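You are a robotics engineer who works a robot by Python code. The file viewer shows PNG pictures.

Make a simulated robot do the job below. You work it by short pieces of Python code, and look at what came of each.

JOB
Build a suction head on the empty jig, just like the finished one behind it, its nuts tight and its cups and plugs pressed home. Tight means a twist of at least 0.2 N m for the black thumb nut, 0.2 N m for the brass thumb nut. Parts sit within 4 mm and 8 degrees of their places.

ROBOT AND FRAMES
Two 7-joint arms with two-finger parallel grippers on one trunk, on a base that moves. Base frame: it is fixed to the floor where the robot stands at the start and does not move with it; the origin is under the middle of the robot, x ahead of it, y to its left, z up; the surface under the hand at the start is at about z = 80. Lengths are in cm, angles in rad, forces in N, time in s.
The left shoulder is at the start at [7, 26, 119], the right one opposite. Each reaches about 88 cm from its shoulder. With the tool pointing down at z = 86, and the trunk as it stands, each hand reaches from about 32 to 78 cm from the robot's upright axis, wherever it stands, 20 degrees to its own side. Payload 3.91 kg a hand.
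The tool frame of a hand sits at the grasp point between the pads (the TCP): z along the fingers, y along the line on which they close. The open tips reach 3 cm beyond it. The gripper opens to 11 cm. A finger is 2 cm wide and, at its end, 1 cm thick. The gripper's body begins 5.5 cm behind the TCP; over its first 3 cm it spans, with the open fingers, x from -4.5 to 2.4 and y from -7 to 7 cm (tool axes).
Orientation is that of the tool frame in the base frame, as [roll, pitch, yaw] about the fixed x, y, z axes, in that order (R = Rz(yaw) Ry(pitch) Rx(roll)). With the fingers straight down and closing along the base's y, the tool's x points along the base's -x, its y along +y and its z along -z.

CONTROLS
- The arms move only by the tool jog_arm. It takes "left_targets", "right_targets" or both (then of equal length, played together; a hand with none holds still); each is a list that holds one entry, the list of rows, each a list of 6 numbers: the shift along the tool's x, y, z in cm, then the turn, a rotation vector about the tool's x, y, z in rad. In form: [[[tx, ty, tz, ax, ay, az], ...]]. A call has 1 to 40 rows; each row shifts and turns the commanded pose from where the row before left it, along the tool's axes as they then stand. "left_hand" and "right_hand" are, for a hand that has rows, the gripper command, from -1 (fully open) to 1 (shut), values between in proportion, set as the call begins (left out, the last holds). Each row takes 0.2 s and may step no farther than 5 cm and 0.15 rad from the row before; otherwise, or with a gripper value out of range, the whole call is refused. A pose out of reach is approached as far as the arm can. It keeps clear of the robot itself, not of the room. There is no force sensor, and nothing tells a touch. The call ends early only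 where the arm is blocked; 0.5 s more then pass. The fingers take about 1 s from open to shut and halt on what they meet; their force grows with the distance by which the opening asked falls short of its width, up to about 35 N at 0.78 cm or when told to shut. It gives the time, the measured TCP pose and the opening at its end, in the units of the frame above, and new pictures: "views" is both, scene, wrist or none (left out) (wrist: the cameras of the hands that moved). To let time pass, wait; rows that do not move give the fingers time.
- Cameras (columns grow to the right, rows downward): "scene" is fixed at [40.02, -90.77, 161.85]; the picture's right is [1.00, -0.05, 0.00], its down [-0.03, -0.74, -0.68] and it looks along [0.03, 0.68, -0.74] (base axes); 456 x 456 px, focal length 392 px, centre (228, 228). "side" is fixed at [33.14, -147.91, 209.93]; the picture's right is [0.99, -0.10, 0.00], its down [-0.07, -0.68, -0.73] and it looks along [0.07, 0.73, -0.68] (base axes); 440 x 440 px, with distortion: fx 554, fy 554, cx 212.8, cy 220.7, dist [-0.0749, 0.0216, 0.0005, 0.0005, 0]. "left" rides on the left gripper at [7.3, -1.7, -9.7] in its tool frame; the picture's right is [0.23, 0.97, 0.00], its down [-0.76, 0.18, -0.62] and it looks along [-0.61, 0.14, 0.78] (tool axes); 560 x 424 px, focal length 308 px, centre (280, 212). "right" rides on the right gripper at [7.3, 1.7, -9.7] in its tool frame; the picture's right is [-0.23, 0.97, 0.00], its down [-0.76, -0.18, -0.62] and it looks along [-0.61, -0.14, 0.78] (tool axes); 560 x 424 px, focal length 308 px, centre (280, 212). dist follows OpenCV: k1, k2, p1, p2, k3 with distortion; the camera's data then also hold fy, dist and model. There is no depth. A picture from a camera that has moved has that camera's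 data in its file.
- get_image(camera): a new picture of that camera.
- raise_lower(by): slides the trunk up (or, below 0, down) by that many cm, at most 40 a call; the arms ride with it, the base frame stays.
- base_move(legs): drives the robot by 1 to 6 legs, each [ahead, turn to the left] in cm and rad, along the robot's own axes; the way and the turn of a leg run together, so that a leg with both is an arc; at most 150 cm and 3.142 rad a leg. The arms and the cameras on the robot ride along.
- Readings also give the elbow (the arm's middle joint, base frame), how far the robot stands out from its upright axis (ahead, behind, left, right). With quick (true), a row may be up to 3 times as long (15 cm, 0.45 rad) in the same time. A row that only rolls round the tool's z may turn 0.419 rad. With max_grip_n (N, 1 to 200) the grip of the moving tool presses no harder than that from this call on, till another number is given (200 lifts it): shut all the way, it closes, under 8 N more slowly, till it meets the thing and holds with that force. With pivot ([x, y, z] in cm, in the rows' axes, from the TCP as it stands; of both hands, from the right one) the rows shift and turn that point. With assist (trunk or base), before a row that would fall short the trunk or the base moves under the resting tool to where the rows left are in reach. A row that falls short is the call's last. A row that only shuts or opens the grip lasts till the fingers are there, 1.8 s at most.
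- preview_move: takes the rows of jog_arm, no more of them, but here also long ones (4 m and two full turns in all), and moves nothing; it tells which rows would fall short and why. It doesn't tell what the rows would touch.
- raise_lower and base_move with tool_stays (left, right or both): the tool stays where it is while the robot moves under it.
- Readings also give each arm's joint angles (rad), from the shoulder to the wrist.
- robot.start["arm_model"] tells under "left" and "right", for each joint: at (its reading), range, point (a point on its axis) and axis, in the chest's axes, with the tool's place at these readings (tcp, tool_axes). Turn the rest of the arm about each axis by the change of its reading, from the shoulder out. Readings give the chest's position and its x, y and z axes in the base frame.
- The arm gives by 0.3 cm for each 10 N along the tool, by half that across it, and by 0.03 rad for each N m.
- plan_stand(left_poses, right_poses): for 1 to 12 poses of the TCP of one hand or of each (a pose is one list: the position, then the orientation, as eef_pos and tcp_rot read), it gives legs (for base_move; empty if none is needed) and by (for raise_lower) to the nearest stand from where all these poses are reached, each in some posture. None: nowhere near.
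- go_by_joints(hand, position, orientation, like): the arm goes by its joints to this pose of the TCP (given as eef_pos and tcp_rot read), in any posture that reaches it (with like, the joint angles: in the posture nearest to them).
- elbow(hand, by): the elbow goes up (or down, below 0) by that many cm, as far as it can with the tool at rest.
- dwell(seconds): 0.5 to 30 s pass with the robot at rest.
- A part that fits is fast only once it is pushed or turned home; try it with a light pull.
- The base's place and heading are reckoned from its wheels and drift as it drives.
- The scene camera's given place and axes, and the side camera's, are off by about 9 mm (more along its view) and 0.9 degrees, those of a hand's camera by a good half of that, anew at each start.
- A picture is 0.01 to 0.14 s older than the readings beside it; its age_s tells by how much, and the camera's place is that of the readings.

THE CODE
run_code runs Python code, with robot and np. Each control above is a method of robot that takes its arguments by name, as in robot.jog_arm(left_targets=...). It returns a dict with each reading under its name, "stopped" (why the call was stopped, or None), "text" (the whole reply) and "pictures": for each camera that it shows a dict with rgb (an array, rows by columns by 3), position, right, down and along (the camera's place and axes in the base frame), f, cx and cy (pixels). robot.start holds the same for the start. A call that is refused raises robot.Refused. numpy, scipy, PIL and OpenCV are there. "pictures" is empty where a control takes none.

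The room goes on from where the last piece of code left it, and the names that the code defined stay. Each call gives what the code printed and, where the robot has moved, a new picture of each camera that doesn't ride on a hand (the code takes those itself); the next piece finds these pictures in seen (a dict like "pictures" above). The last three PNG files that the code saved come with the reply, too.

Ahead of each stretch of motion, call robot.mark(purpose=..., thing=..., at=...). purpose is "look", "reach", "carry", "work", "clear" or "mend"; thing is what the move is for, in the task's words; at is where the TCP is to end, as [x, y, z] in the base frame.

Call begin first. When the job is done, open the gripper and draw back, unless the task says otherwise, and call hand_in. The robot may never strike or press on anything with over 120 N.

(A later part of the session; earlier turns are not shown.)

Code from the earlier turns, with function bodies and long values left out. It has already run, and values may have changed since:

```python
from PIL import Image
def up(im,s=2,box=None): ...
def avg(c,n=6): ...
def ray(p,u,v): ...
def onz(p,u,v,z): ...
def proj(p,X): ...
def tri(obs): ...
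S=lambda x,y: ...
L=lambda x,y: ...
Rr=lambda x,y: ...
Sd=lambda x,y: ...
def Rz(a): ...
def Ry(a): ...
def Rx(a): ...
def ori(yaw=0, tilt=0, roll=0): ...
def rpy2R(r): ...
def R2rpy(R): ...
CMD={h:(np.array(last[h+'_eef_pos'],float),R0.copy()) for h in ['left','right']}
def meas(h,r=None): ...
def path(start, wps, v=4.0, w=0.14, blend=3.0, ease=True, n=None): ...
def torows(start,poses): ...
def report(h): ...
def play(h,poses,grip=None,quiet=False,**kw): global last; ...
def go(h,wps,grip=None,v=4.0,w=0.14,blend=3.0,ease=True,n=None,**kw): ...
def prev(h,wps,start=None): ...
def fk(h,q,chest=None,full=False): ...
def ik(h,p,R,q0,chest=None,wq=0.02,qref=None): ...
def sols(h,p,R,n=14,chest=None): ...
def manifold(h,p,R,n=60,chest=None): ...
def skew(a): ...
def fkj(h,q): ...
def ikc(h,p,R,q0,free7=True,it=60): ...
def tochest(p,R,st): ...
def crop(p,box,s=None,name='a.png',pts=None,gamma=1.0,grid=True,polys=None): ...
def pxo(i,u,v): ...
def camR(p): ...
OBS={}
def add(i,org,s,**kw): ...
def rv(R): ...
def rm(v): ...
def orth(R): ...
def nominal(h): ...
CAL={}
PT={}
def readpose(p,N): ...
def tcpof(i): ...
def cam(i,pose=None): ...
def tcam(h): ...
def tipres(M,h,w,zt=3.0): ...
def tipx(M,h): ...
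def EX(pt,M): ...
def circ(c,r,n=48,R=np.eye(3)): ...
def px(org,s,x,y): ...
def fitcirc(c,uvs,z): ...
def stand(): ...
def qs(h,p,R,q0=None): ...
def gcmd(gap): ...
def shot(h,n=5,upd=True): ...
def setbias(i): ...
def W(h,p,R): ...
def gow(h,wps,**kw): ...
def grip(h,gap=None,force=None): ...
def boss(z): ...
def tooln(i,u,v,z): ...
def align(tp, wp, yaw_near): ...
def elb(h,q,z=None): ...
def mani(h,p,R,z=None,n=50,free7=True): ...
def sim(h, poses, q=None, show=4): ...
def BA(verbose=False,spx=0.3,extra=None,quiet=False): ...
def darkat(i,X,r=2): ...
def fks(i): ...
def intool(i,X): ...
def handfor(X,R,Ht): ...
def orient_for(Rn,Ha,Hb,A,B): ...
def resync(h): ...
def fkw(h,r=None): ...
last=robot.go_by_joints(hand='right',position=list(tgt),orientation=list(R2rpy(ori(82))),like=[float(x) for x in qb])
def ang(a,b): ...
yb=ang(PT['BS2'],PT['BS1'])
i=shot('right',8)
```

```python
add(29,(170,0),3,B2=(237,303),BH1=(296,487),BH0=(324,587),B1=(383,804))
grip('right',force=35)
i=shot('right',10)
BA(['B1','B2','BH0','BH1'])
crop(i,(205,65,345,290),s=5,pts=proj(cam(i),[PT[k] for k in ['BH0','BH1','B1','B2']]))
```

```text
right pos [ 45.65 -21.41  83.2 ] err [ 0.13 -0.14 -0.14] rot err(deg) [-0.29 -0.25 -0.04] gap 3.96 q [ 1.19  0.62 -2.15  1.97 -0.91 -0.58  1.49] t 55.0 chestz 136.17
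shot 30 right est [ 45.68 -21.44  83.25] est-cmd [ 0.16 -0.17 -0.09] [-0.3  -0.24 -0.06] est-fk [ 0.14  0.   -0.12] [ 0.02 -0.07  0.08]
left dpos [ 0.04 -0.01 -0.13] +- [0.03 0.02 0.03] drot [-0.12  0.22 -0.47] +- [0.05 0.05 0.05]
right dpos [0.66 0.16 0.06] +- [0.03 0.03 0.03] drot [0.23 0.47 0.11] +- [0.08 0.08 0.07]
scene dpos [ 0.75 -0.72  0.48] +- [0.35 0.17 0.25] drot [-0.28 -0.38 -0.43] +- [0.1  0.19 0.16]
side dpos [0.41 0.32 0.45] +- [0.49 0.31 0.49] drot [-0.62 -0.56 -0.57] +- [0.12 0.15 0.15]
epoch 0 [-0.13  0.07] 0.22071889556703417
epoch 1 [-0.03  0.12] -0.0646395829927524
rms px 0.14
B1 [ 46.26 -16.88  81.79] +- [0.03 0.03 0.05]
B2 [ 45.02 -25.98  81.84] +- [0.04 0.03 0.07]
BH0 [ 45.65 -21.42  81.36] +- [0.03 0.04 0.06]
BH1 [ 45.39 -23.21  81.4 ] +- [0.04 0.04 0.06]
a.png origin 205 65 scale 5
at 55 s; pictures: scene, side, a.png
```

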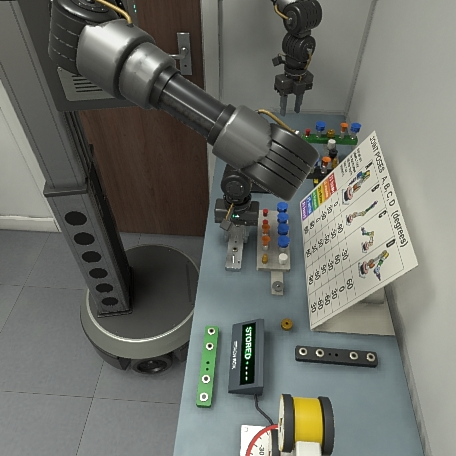

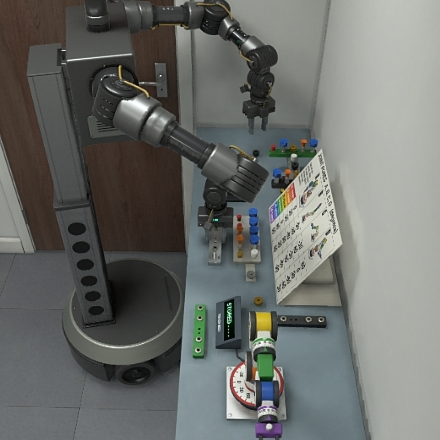

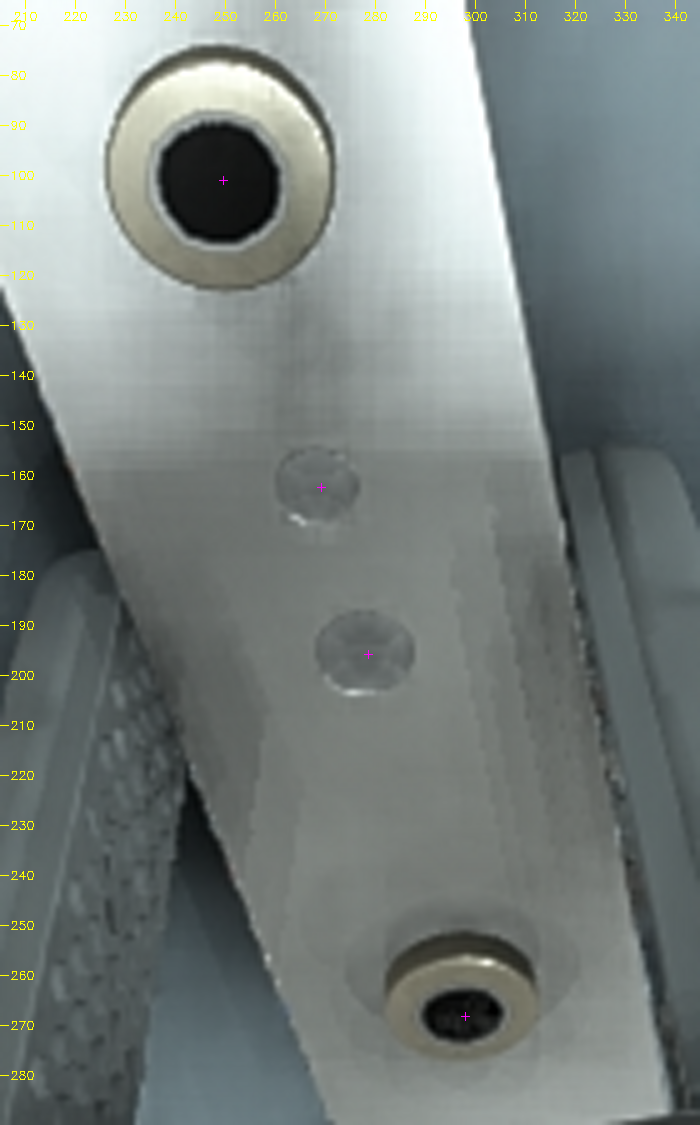

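```python
zt=tcpof(29)[0][2]-81.38; zt=(zt+tcpof(30)[0][2]-81.38)/2
o=(205,65)
HB0=tooln(30,*px(o,5,365,652),zt);HB1=tooln(30,*px(o,5,317,486),zt);HP1=tooln(30,*px(o,5,462,1015),zt-.44);HP2=tooln(30,*px(o,5,219,182),zt-.44)
print(zt,HB0,HB1,HP1,HP2)
ST=PT['GT'].copy();DW=PT['GD'].copy();print(ang(DW,ST))
Rb_=orient_for(ori(83),HP1,HP2,ST,DW)
hov=handfor([ST[0],ST[1],ST[2]+1.35+0.4],Rb_,HB0)
robot.mark(purpose='carry',thing='the beam, onto the stud and dowel',at=list(handfor([ST[0],ST[1],87.7],Rb_,HB0)))
setbias(29)
p0=tcpof(30)[0]
gow('right',[(p0+[0,0,3],ori(yb)),(p0+[0.5,3,11.5],ori(yb)),(hov+[-0.3,-1,1.5],Rb_),(hov,Rb_)],v=3.5,blend=2.5)
i=shot('right',10)
crop(i,(170,30,400,290),pts=proj(cam(i),[PT[k] for k in ['J1','J2','J3','J4']]+[ST]),gamma=0.8)
print(tcpof(i)[0]+tcpof(i)[1]@HB0,ST)
```

```text
1.8715774910371081 [0.03 0.01 1.87] [1.8  0.01 1.87] [-4.56  0.02  1.43] [ 4.58 -0.    1.43]
83.37319437742053
right pos [54.33  2.94 93.73] err [ 0.13 -0.07  0.01] rot err(deg) [-0.23 -0.11 -0.21] gap 3.96 q [ 1.42  0.02 -1.97  1.6  -1.17 -0.16  1.81] t 58.0 chestz 136.44
shot 31 right est [54.39  3.   93.7 ] est-cmd [ 0.18 -0.01 -0.03] [-0.32 -0.13 -0.25] est-fk [0.13 0.05 0.07] [ 0.03 -0.01  0.03]
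a.png origin 170 30 scale 3
[54.37  2.97 91.82] [54.32  2.84 90.02]
at 58 s; pictures: scene, side, a.png
```

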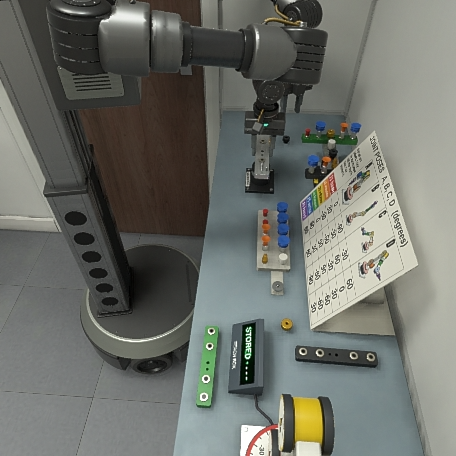

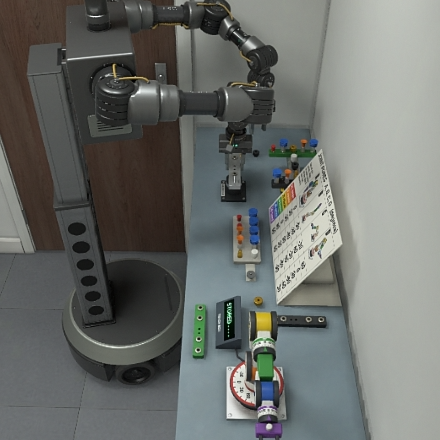

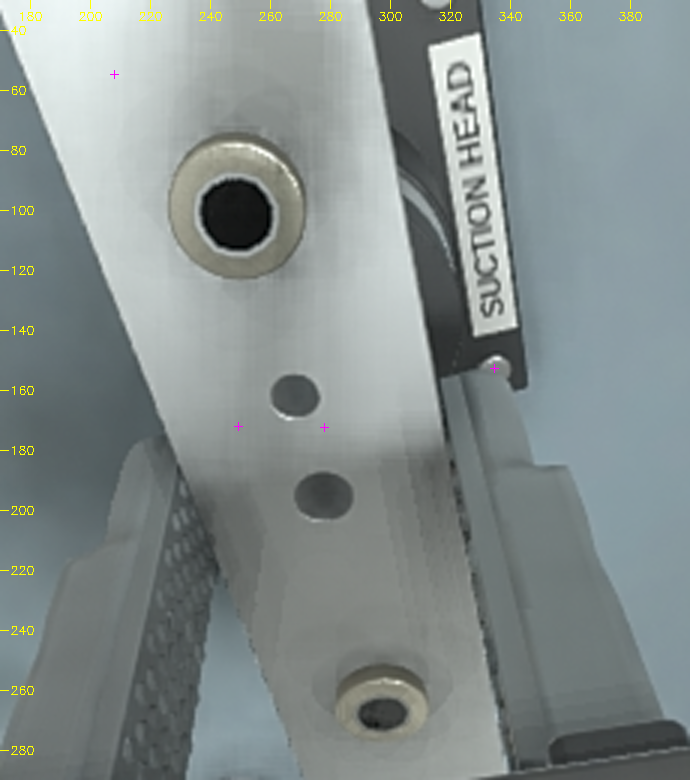

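```python
a=crop(31,(295,5,345,55),s=10,name=None,pts=proj(cam(31),[PT['J1']])); b=crop(31,(310,130,360,180),s=10,name=None,pts=proj(cam(31),[PT['J2']]))
Image.fromarray(np.hstack([a,b])).save('a.png')
crop(31,(205,65,345,290),s=5,name='b.png',pts=proj(tcam('right'),[HB0,HB1,HP1,HP2]))
```

```text
b.png origin 205 65 scale 5
at 58 s; pictures: a.png, b.png
```

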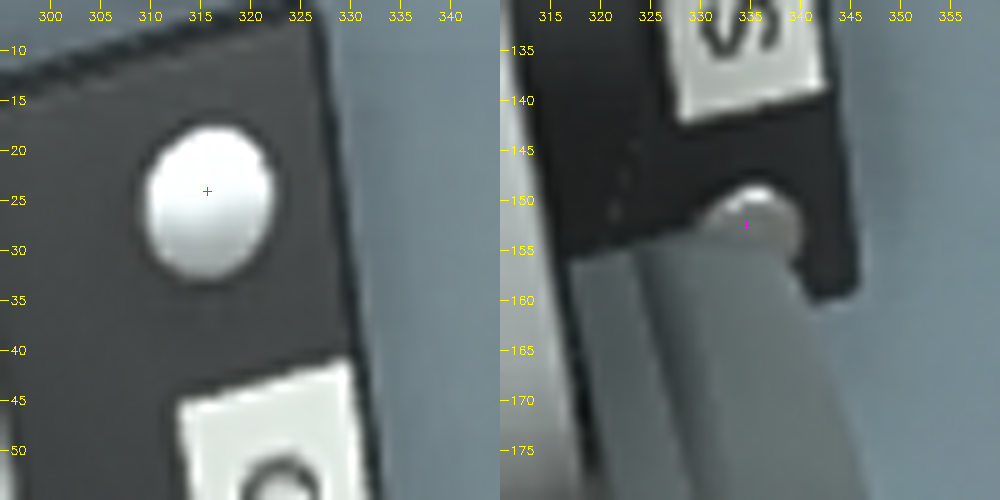

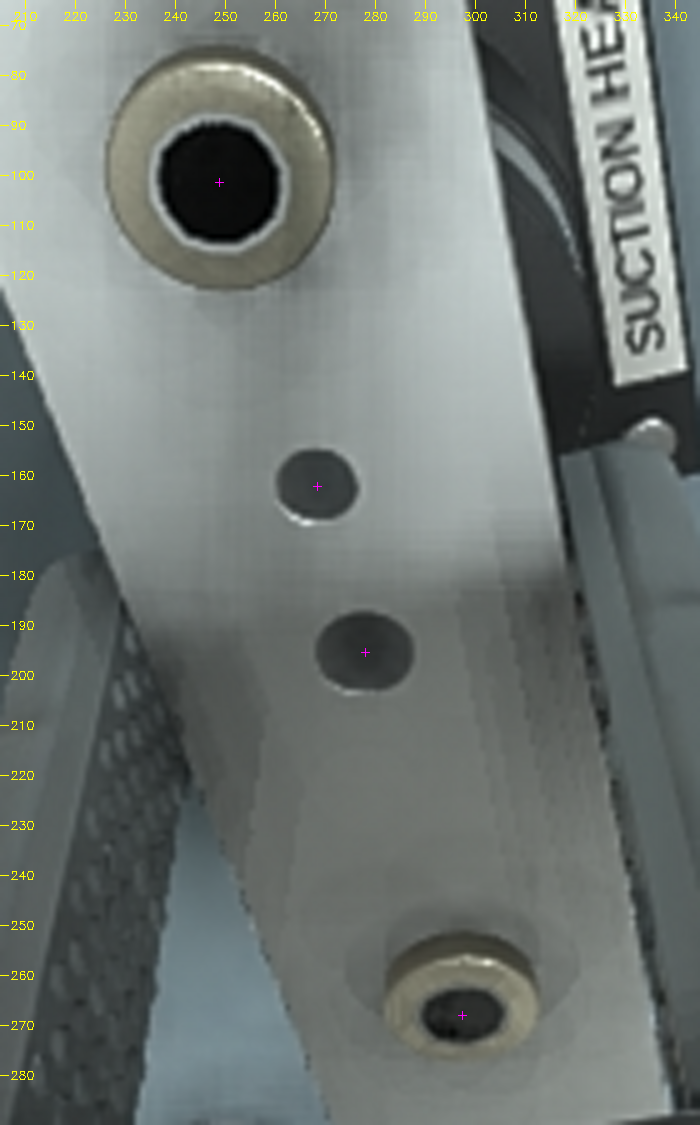

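```python
add(31,(295,5),10,J1=(209,203)); add(31,(260,130),10,J2=(752,236))
BA(quiet=True); setbias(31)
ST=PT['GT'].copy();DW=PT['GD'].copy()
print(tcpof(31)[0]+tcpof(31)[1]@HB0,ST)
gow('right',[(handfor([ST[0],ST[1],ST[2]+1.35+0.2],Rb_,HB0),Rb_),(handfor([ST[0],ST[1],DW[2]+1.35+0.2],Rb_,HB0),Rb_)],v=0.6,blend=0.1)
i=shot('right',10)
crop(i,(205,15,365,290),s=4,pts=np.vstack([proj(cam(i),[PT[k] for k in ['J1','J2']]+[ST]),proj(tcam('right'),[HB0,HB1,HP1,HP2])]),gamma=0.8)
print(tcpof(i)[0]+tcpof(i)[1]@HB0,ST)
```

```text
rms px 0.14
[54.36  2.92 91.8 ] [54.32  2.84 90.02]
right pos [54.29  2.86 90.84] err [ 0.14 -0.08 -0.29] rot err(deg) [-0.25 -0.04  0.05] gap 3.96 q [ 1.37  0.01 -2.    1.54 -1.14 -0.18  1.75] t 59.7 chestz 136.44
shot 32 right est [54.39  2.88 90.87] est-cmd [ 0.23 -0.06 -0.26] [-0.25 -0.09  0.08] est-fk [ 0.09  0.02 -0.17] [ 0.04  0.02 -0.02]
a.png origin 205 15 scale 4
[54.37  2.86 89.  ] [54.32  2.84 90.02]
at 60 s; pictures: scene, side, a.png
```

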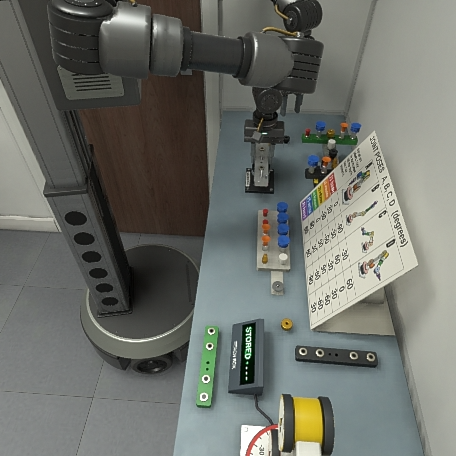

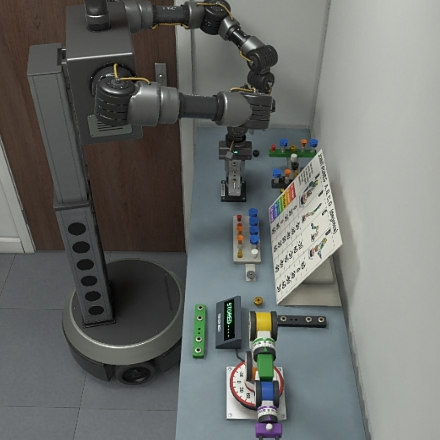

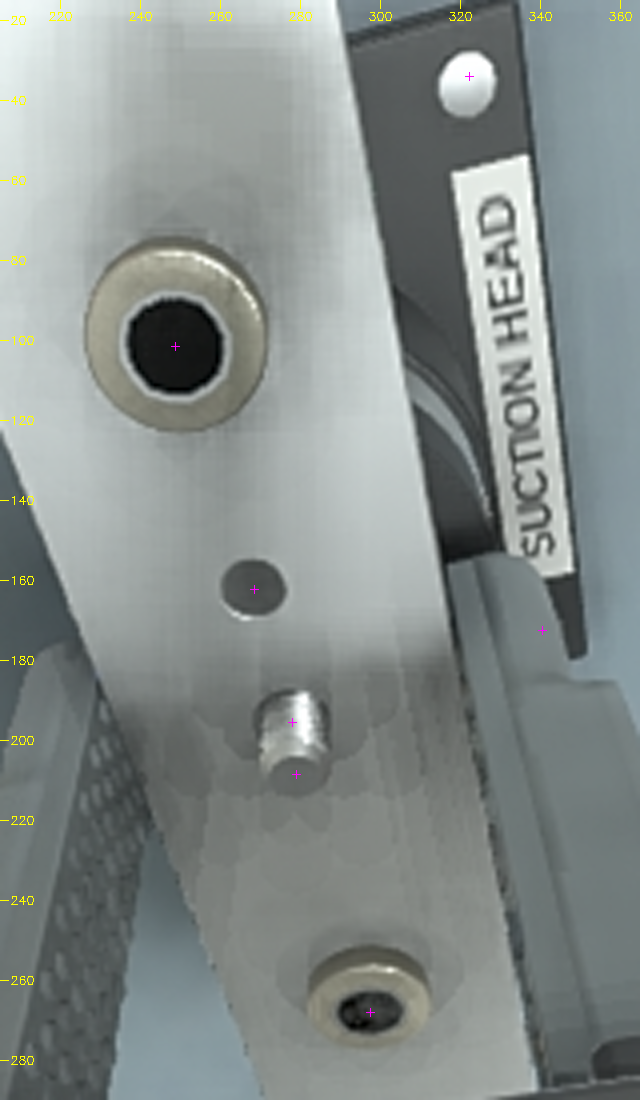

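```python
add(32,(205,15),4,J1=(467,84),GT=(296,777))
p,R=CMD['right']
go('right',[(p+[0,0,-1.5],R)],v=0.5)
i=shot('right',10)
crop(i,(205,15,365,290),s=4,pts=np.vstack([proj(cam(i),[PT[k] for k in ['J1','J2']]+[ST,DW]),proj(tcam('right'),[HB0,HB1,HP1,HP2])]),gamma=0.8)
print(tcpof(i)[0]+tcpof(i)[1]@HB0,ST)
```

```text
right pos [54.39  2.84 90.  ] err [ 0.24 -0.1   0.37] rot err(deg) [-0.55 -0.19  0.11] gap 3.96 q [ 1.36  0.   -2.02  1.52 -1.11 -0.19  1.75] t 60.9 chestz 136.38
shot 33 right est [54.37  2.88 89.95] est-cmd [ 0.21 -0.06  0.33] [-0.56 -0.26  0.02] est-fk [-0.02  0.06 -0.01] [0.05 0.15 0.05]
a.png origin 205 15 scale 4
[54.36  2.84 88.08] [54.32  2.84 90.02]
at 61 s; pictures: scene, side, a.png
```

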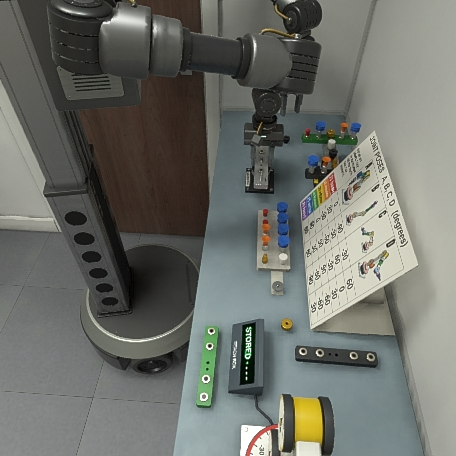

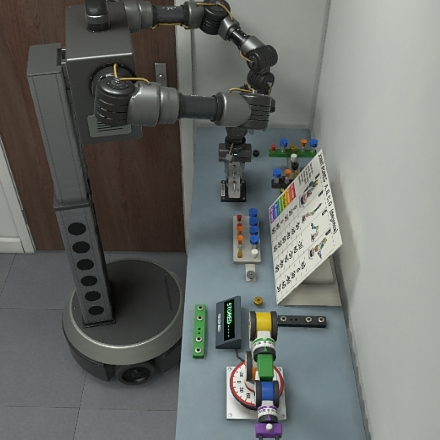

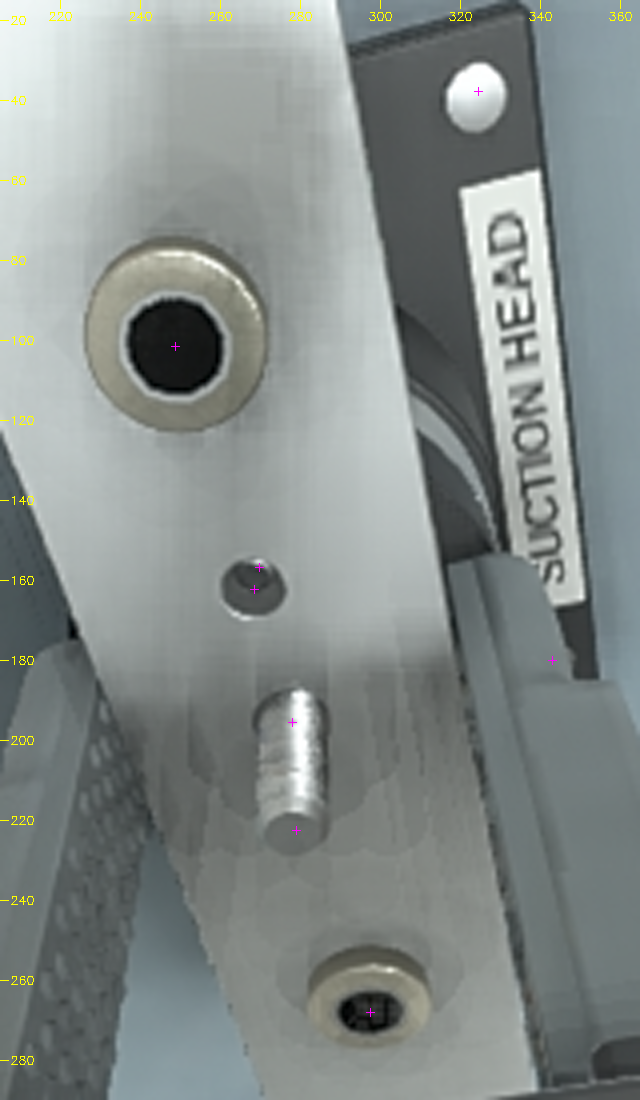

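```python
add(33,(205,15),4,J1=(476,97),GT=(296,833))
BA(['GT','GD','SK','SH_'],quiet=True)
print('beam top now',tcpof(33)[0]+tcpof(33)[1]@HB0)
SC=np.array([PT['SK'][0],PT['SK'][1],0]); print(SC)
def rings(i,C,zs,r): return [proj(cam(i),circ([C[0],C[1],z],rr)) for z,rr in zip(zs,r)]
zs=[84.1,85.14,86.34];rr=[2.95,2.8,2.8]
crop(14,(420,85,560,225),name='a.png',gamma=0.6,polys=rings(14,SC,zs,rr))
crop(6,(165,150,270,260),name='b.png',gamma=0.6,polys=rings(6,SC,zs,rr))
c3=cam(3)
for q in [(245,116),(600,87),(925,57)]:
    X=onz(c3,*px((290,80),4,*q),81.38); print(X,[((proj(c3,[X[0],X[1],z])-[290,80])*4).round(0) for z in (80.05,79.8,79.6)])
crop(3,(335,85,400,145),name='c.png')
```

```text
rms px 0.14
GT [54.31  2.85 90.01] +- [0.02 0.02 0.04]
GD [54.11  1.08 87.65] +- [0.02 0.03 0.06]
SK [75.97  3.58 90.65] +- [0.06 0.04 0.06]
SH_ [75.65  1.79 88.17] +- [0.06 0.04 0.06]
beam top now [54.33  2.8  88.07]
[75.97  3.58  0.  ]
a.png origin 420 85 scale 7
b.png origin 165 150 scale 9
[ 42.35 -31.22  81.38] [array([237., 100.]), array([235.,  98.]), array([234.,  95.])]
[ 43.81 -20.98  81.38] [array([582.,  72.]), array([578.,  69.]), array([576.,  67.])]
[ 45.01 -11.86  81.38] [array([897.,  43.]), array([892.,  40.]), array([888.,  38.])]
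c.png origin 335 85 scale 16
at 61 s; pictures: a.png, b.png, c.png
```

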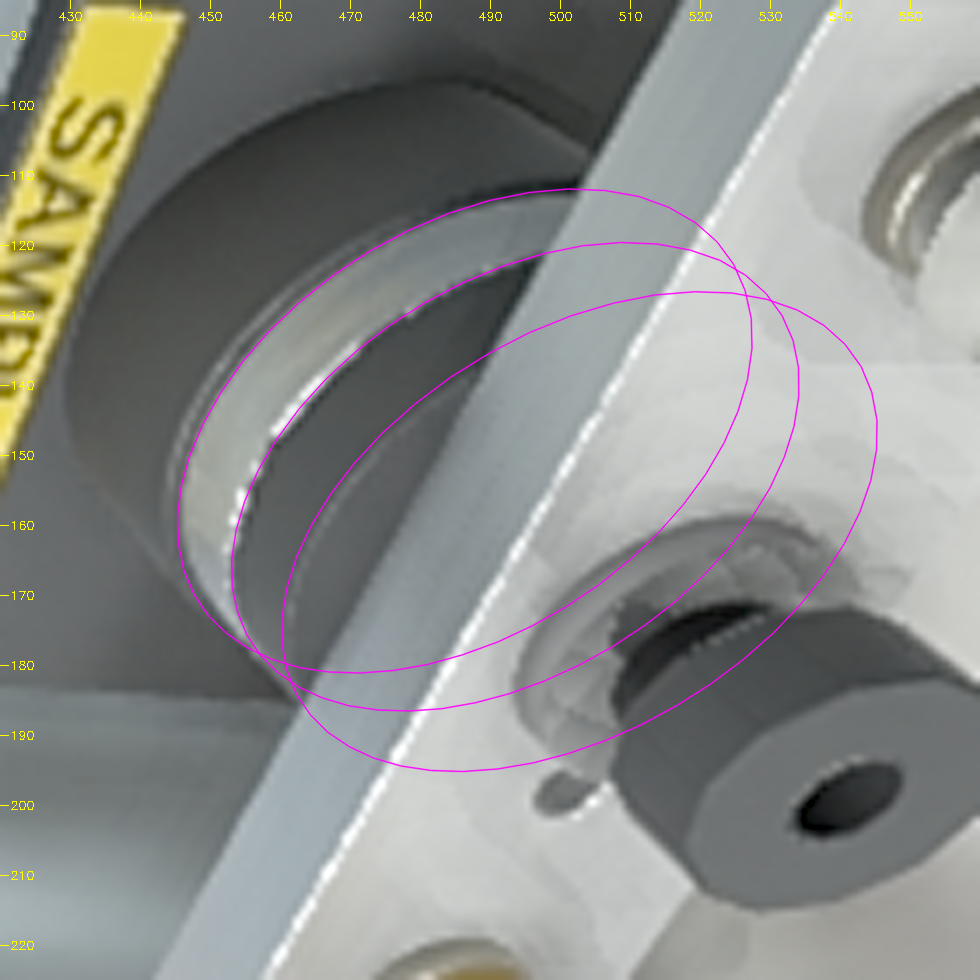

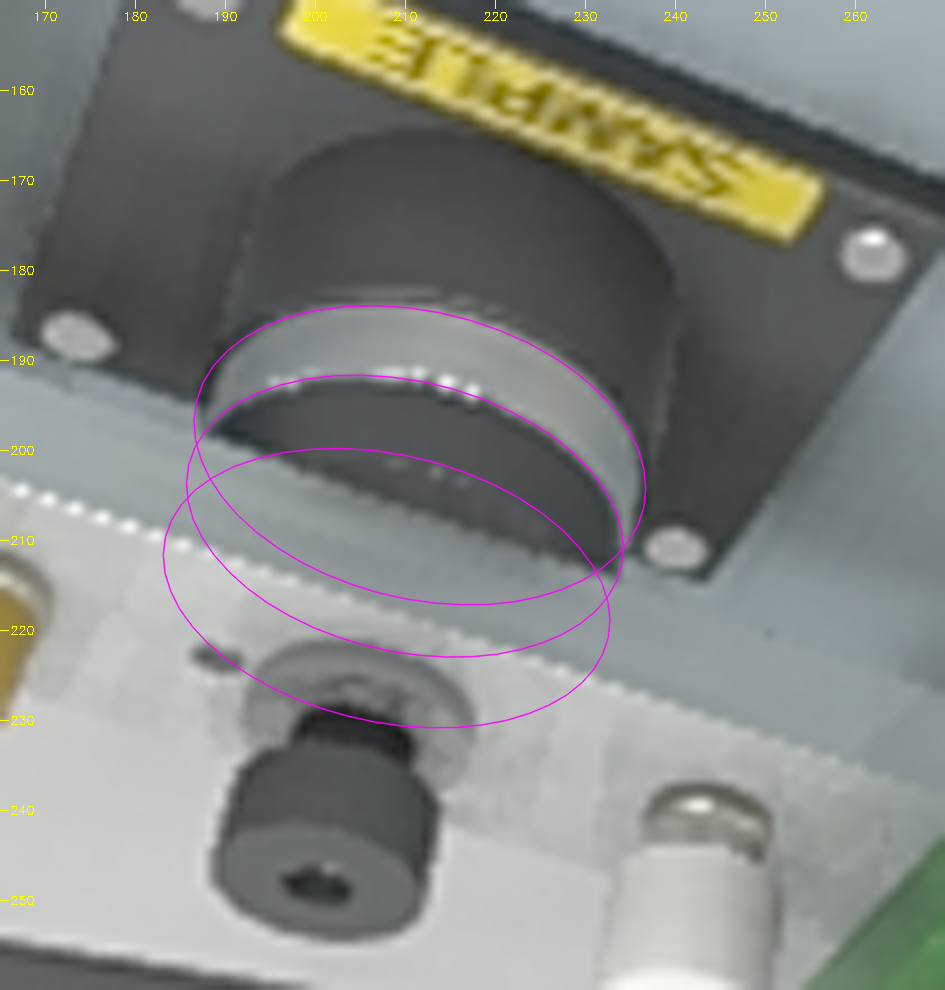

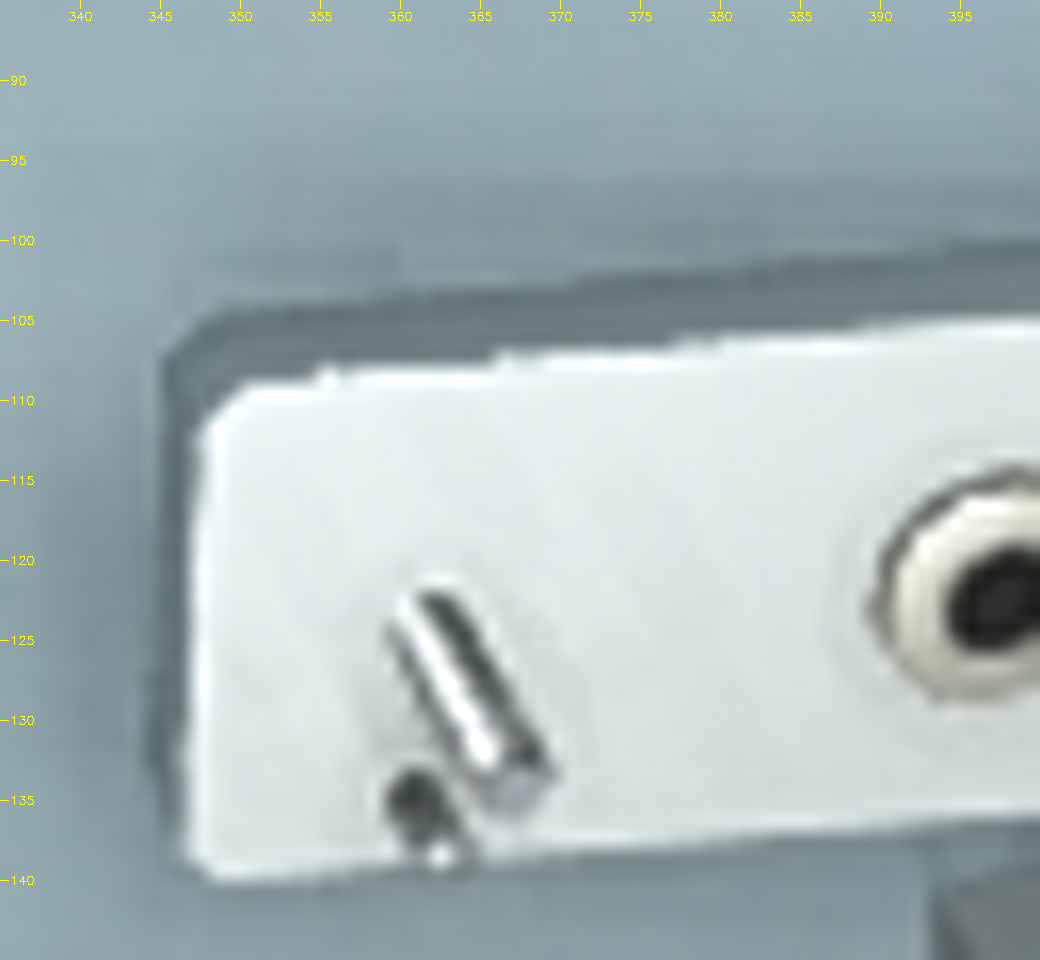

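```python
def lineplane(c,a,b):
    o,d1=ray(c,*a);_,d2=ray(c,*b);n=np.cross(d1,d2);return n/np.linalg.norm(n),o
def edge_at(pl,y):
    A=np.array([[n[0],n[2]] for n,o in pl]);b=np.array([n@o-n[1]*y for n,o in pl]);return np.linalg.lstsq(A,b,rcond=None)[0]
u=np.array([np.cos(np.radians(-6.3)),np.sin(np.radians(-6.3)),0])
def onplane(c,uv,off):
    o,d=ray(c,*uv); t=(off-(o-SC)@u)/(d@u); return o+t*d
for nm,c,o,s,qs in [('14 bot',cam(14),(420,85),7,[(595,155),(160,970)]),('14 top',cam(14),(420,85),7,[(835,15),(262,975)]),('6 top',cam(6),(165,150),9,[(15,490),(600,690)]),('6 bot',cam(6),(165,150),9,[(240,440),(620,580)])]:
    print(nm,[onplane(c,px(o,s,*q),-2.0) for q in qs])
crop(7,(300,195,370,240),name='a.png',gamma=0.8)
# own stack seen from the right camera in shot 33
crop(33,(290,75,345,165),name='b.png',gamma=0.55,polys=rings(33,PT['GT'],[84.1,85.14,86.34],[2.95,2.8,2.8]))
```

```text
14 bot [array([74.42,  7.75, 86.4 ]), array([73.35, -1.9 , 86.53])]
14 top [array([74.61,  9.49, 88.1 ]), array([73.48, -0.7 , 88.02])]
6 top [array([73.47, -0.78, 88.13]), array([74.24,  6.18, 88.18])]
6 bot [array([73.71,  1.37, 86.37]), array([74.24,  6.18, 86.47])]
a.png origin 300 195 scale 16
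b.png origin 290 75 scale 11
at 61 s; pictures: a.png, b.png
```

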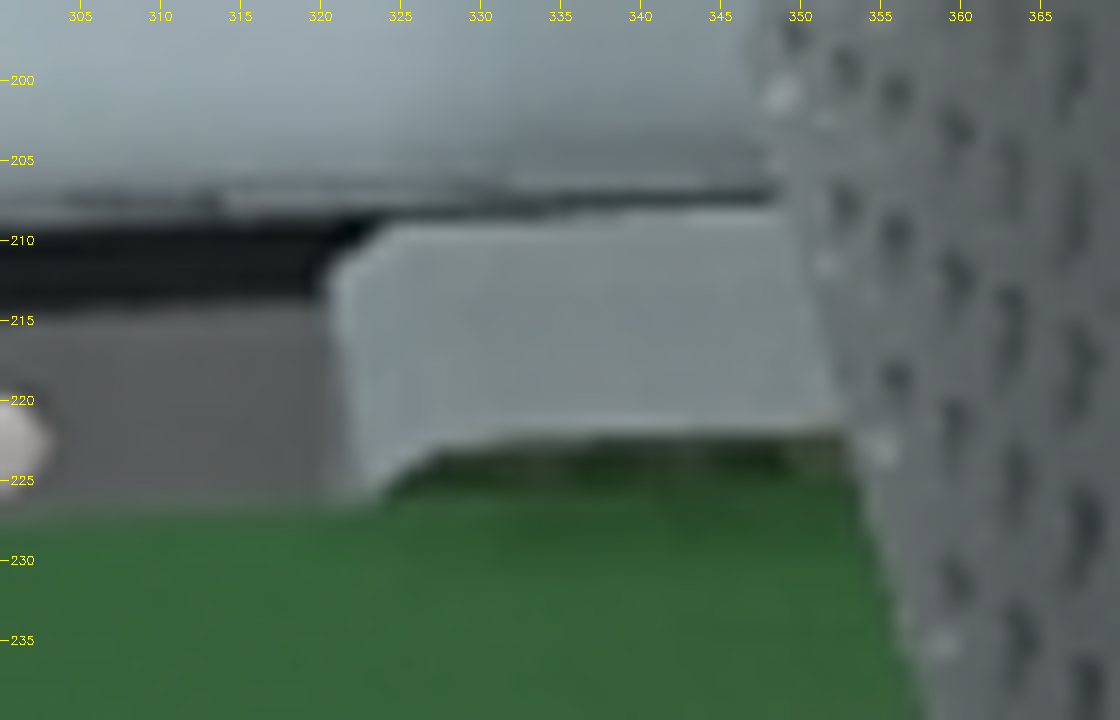

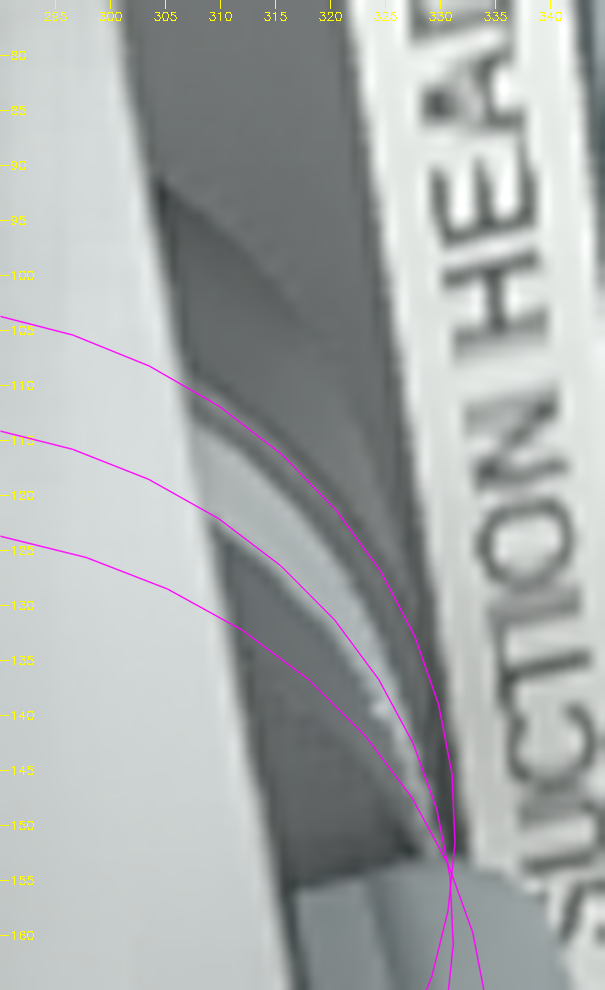

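```python
TZ=79.83
def release(h,gap,dz=0.0,hold=2):
    p,R=CMD[h]; return play(h,[(p+[0,0,dz],R)]*(1+hold),grip=gcmd(gap),quiet=True)
robot.mark(purpose='clear',thing='the beam on the jig',at=[54.3,2.8,96])
release('right',5.6,0.5)
robot.mark(purpose='reach',thing='the washer',at=[54.9,-37.9,84.3])
setbias(31)
go('right',[(CMD['right'][0]+[0,0,6],CMD['right'][1])],ease=True,v=3)
i=shot('right',10)
crop(i,(190,0,380,260),gamma=0.9,pts=proj(cam(i),[PT[k] for k in ['J1','J2','J3','J4','GT','GD']]))
```

```text
right pos [54.15  2.8  96.08] err [-0.   -0.14 -0.05] rot err(deg) [-0.1  -0.3  -0.01] gap 5.55 q [ 1.46  0.04 -1.94  1.67 -1.21 -0.14  1.84] t 62.8 chestz 136.32
shot 34 right est [54.18  2.81 96.05] est-cmd [ 0.02 -0.14 -0.07] [-0.08 -0.35  0.01] est-fk [ 0.12 -0.02  0.04] [-0.05 -0.04 -0.09]
a.png origin 190 0 scale 3
at 63 s; pictures: scene, side, a.png
```

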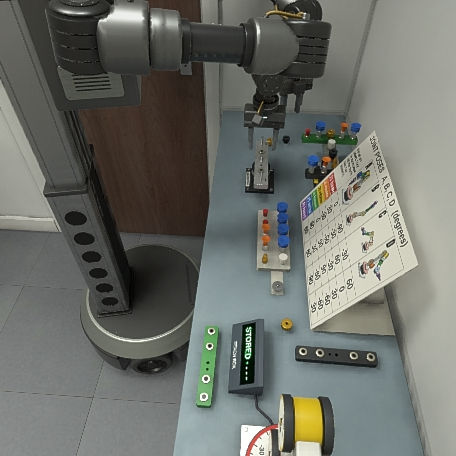

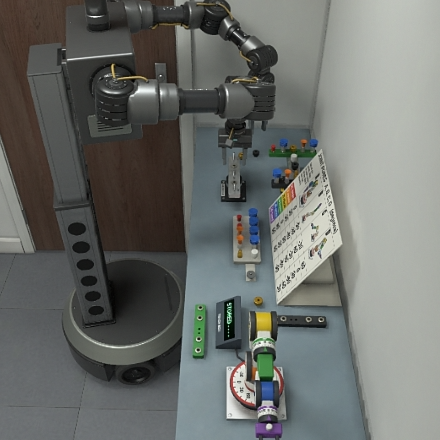

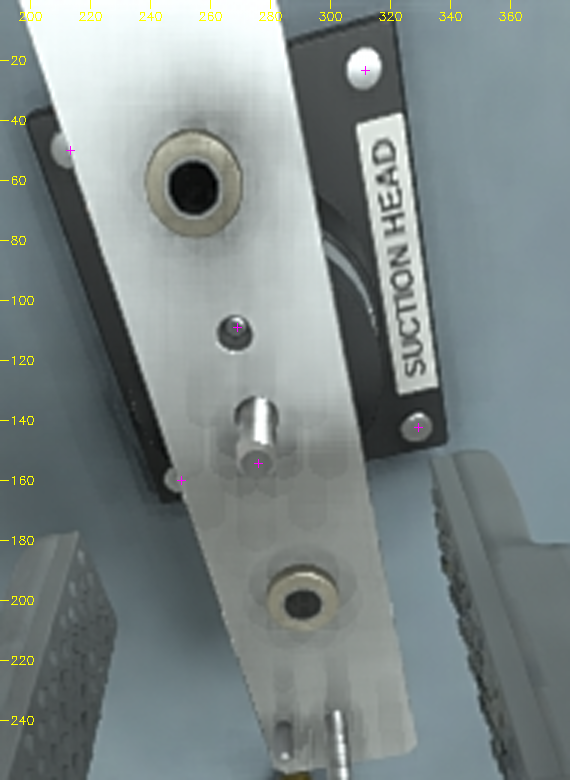

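```python
add(34,(190,0),3,J1=(364,69),J2=(416,427),GT=(257,462),GD=(235,326),A2=(193,188),A1=(303,605))
setbias(34)
gow('right',[((54.3,-10,96.5),ori(83)),((54.9,-34,93),ori(84)),((54.9,-38.6,89.5),ori(84))],grip=gcmd(4.2))
i=shot('right',10)
crop(i,(170,50,390,280),gamma=0.9,pts=proj(cam(i),[PT[k] for k in ['WT','TB','TW']]))
```

```text
right pos [ 55.04 -38.52  89.57] err [ 0.16 -0.06 -0.  ] rot err(deg) [-0.04  0.02 -0.42] gap 4.15 q [ 1.4   1.02 -2.14  1.78 -0.89 -0.22  0.93] t 65.8 chestz 136.46
shot 35 right est [ 55.   -38.59  89.61] est-cmd [ 0.13 -0.13  0.04] [-0.05  0.01 -0.36] est-fk [ 0.1   0.01 -0.02] [ 0.06 -0.02 -0.04]
a.png origin 170 50 scale 4
at 66 s; pictures: scene, side, a.png
```

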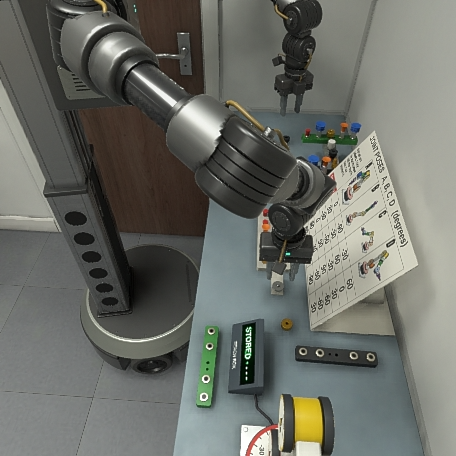

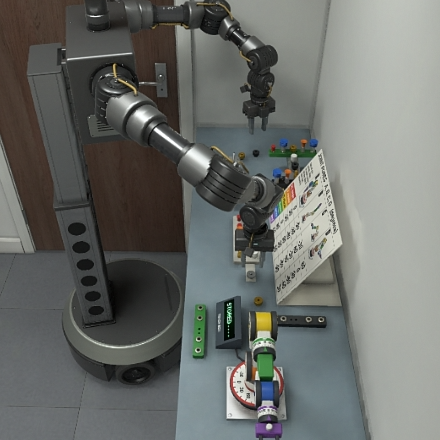

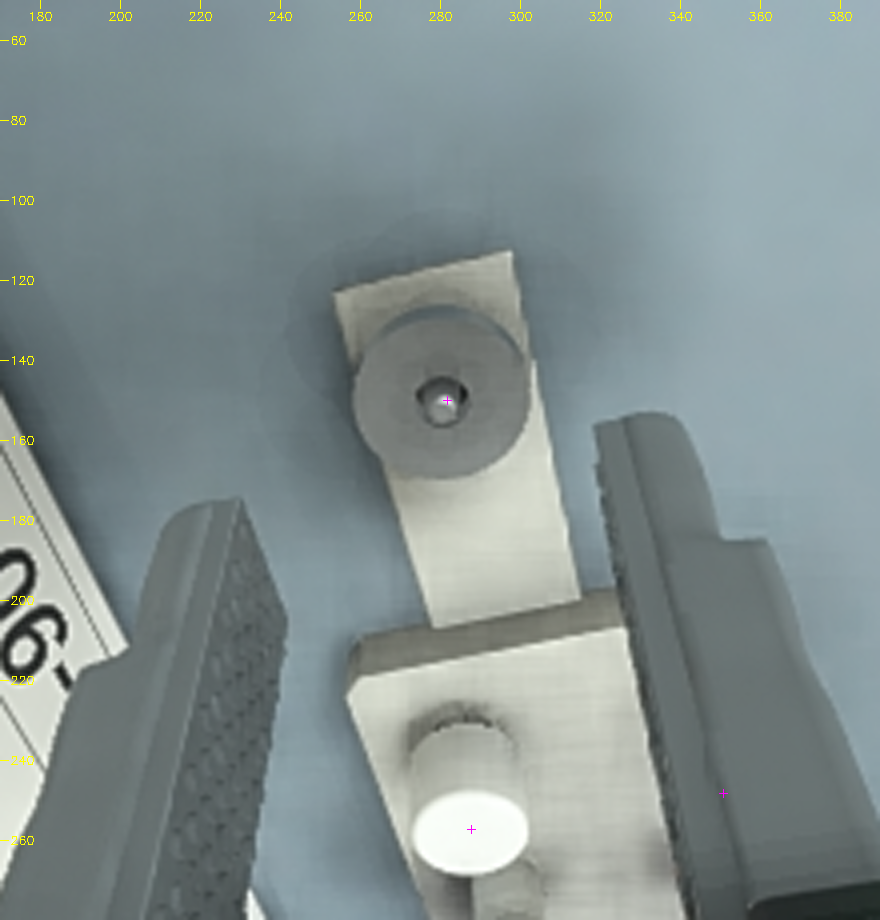

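```python
add(35,(170,50),4,TW=(471,833))
del OBS[(3,'WT')],OBS[(5,'WT')],OBS[(0,'WT')],OBS[(1,'WT')]
BA(quiet=True)
a=crop(35,(252,120,310,178),s=9,name=None); b=crop(3,(296,188,328,220),s=16,name=None); c=crop(5,(240,80,272,112),s=16,name=None)
im=np.zeros((1040,1040,3),np.uint8); im[:522,:522]=a; im[528:,:512]=b; im[528:,528:]=c
Image.fromarray(im).save('a.png')
```

```text
rms px 0.15
at 66 s; pictures: a.png
```

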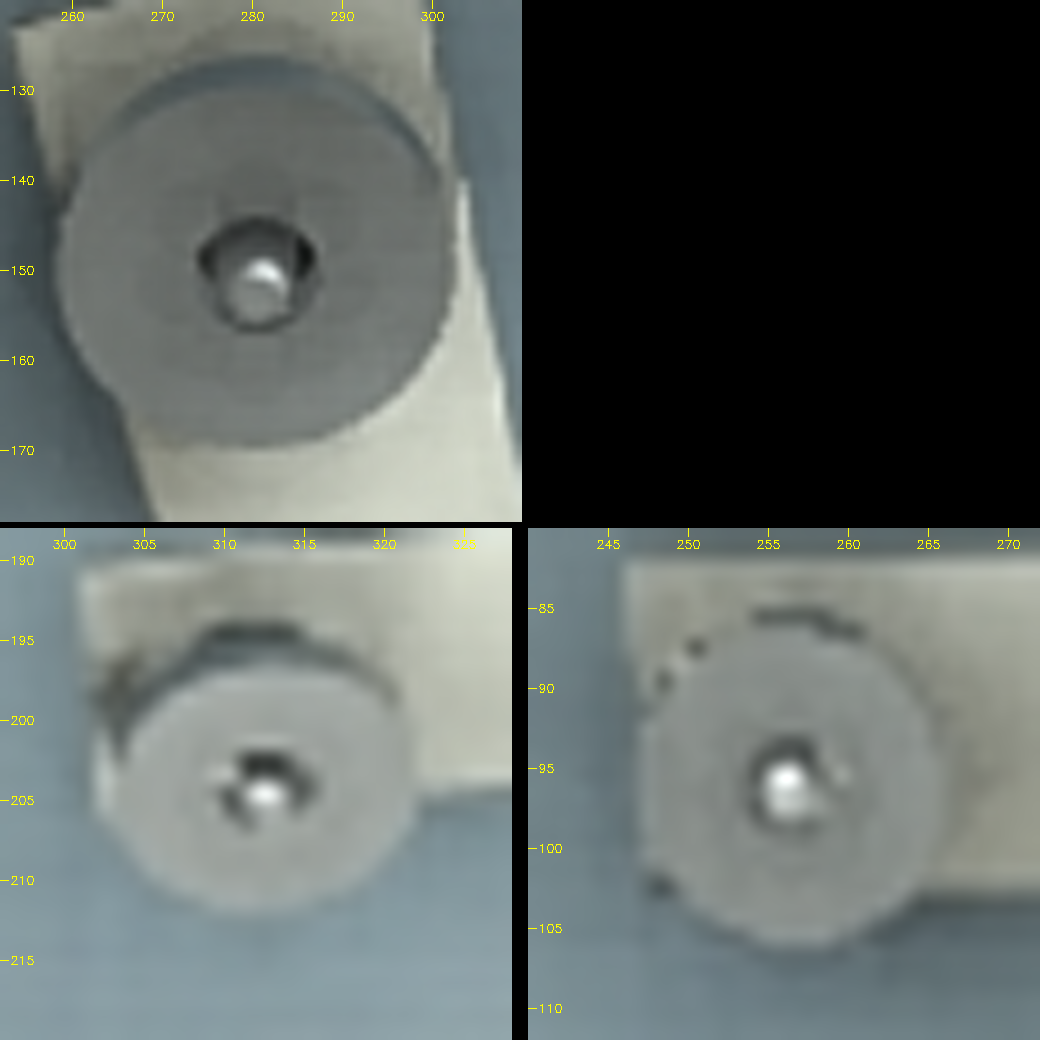

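```python
add(35,(252,120),9,WC=(257,273)); add(3,(296,188-33),16,WC=(262,792)); add(5,(240-33,80-33),16,WC=(792,788)); add(0,(255,255),12,WC=(276,372)); add(1,(228,252),14,WC=(323,314))
BA(['WC','TW'],quiet=True)
zw=PT['WC'][2]
C,r,e=fitcirc(cam(35),[px((252,120),9,*q) for q in [(56,275),(100,152),(255,87),(400,140),(458,260),(400,392),(255,447),(120,400)]],zw); print(C,r,e)
for dz in [.2,.3,.4,.5]: print(dz,(proj(cam(35),circ(C-[0,0,dz],r))[:,1].min()-120)*9)
```

```text
rms px 0.14
WC [ 55.01 -37.88  81.79] +- [0.04 0.04 0.08]
TW [ 57.05 -30.5   83.76] +- [0.04 0.03 0.05]
[ 55.01 -37.87  81.79] 1.3866839010452743 0.016431548869524137
0.2 72.71634682933097
0.3 66.7162133247226
0.4 60.76649700944721
0.5 54.8665650830108
at 66 s; pictures: none, as the robot has not moved
```

```python
setbias(35)
gow('right',[((55.01,-37.88,86),ori(84)),((55.01,-37.88,84.15),ori(84))],v=2,blend=1)
i=shot('right',6)
u,v=proj(cam(i),PT['WC']); crop(i,(215,130,345,250),pts=[(u,v)],name='a.png')
```

```text
right pos [ 54.97 -37.93  84.23] err [ 0.08 -0.19  0.09] rot err(deg) [-0.12 -0.01 -0.45] gap 4.15 q [ 1.29  0.95 -2.17  1.67 -0.76 -0.24  0.89] t 67.2 chestz 136.19
shot 36 right est [ 55.   -37.88  84.22] est-cmd [ 0.11 -0.15  0.08] [-0.13 -0.02 -0.41] est-fk [ 0.04  0.01 -0.02] [ 0.05  0.19 -0.02]
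a.png origin 215 130 scale 8
at 67 s; pictures: scene, side, a.png
```

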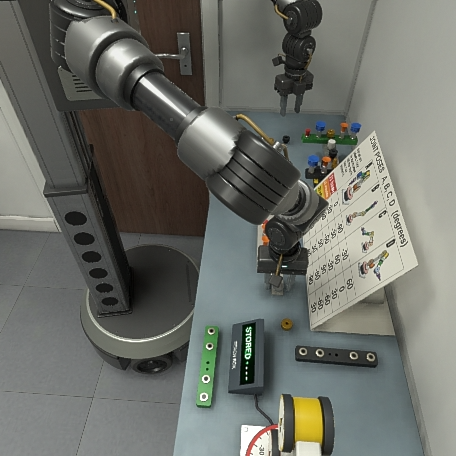

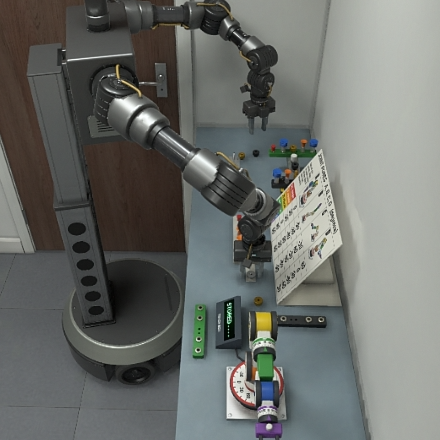

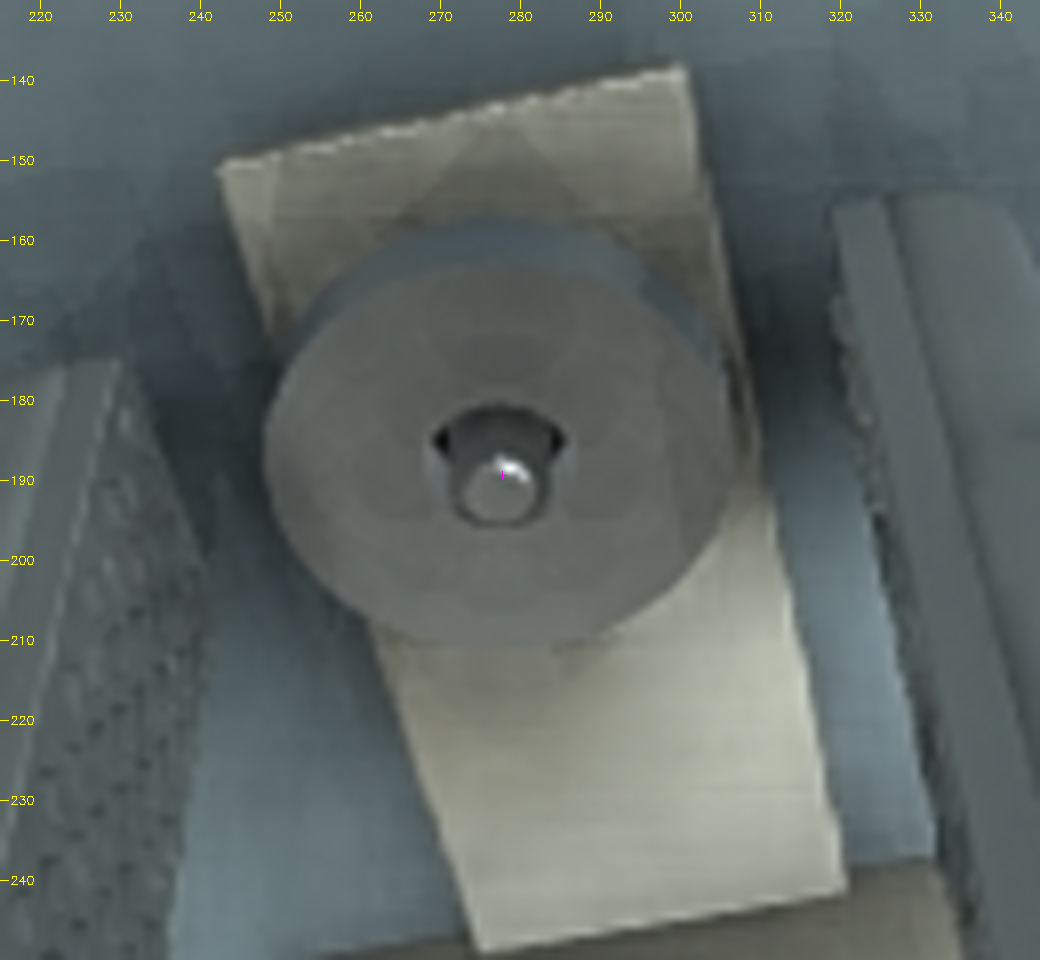

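```python
grip('right',force=15)
assert 2.3<last['right_finger_gap']<3.0
i=shot('right',6); crop(i,(215,130,345,250),name='a.png')
zt=np.mean([tcpof(36)[0][2],tcpof(i)[0][2]])-81.79
HW=fitcirc(tcam('right'),[px((215,130),8,*q) for q in [(264,450),(310,332),(490,262),(660,310),(732,450),(690,565),(500,648),(360,612)]],zt)[0]; print(HW)
ST=PT['GT'].copy(); Rw=ori(84)
robot.mark(purpose='carry',thing='the washer, onto the stud',at=list(handfor([ST[0],ST[1],88.75],Rw,HW)))
p0=tcpof(36)[0]; setbias(34)
hov=handfor([ST[0],ST[1],ST[2]+1.4],Rw,HW)
go('right',[(CMD['right'][0]+[0,0,4],CMD['right'][1]),W('right',(54.9,-32,93),Rw),W('right',(54.3,-8,96.5),Rw),W('right',hov+[0,-1.2,1.5],Rw),W('right',hov,Rw)],blend=2.5)
i=shot('right',10)
crop(i,(205,10,365,240),s=4,name='b.png',pts=np.vstack([proj(cam(i),[PT[k] for k in ['J1','J2','GT','GD']]),proj(tcam('right'),[HW])]),gamma=0.8)
print(tcpof(i)[0]+tcpof(i)[1]@HW,ST)
```

```text
right pos [ 54.95 -37.93  84.19] err [ 0.06 -0.19  0.05] rot err(deg) [-0.   -0.02 -0.45] gap 2.69 q [ 1.29  0.94 -2.16  1.67 -0.76 -0.24  0.89] t 68.6 chestz 136.19
shot 37 right est [ 54.98 -37.88  84.18] est-cmd [ 0.09 -0.14  0.04] [-0.06  0.   -0.41] est-fk [ 0.03 -0.13 -0.02] [ 0.03  0.18 -0.18]
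a.png origin 215 130 scale 8
[ 0.08 -0.01  2.41]
right pos [54.46  2.73 93.71] err [ 0.16 -0.31 -0.18] rot err(deg) [-0.07 -0.25  0.03] gap 2.69 q [ 1.42  0.03 -1.94  1.6  -1.2  -0.16  1.78] t 71.8 chestz 136.36
shot 38 right est [54.51  2.81 93.77] est-cmd [ 0.2  -0.23 -0.12] [-0.13 -0.22  0.  ] est-fk [ 0.16 -0.03 -0.08] [-0.03 -0.13 -0.04]
b.png origin 205 10 scale 4
[54.5   2.73 91.36] [54.31  2.85 90.01]
at 72 s; pictures: scene, side, a.png, b.png
```

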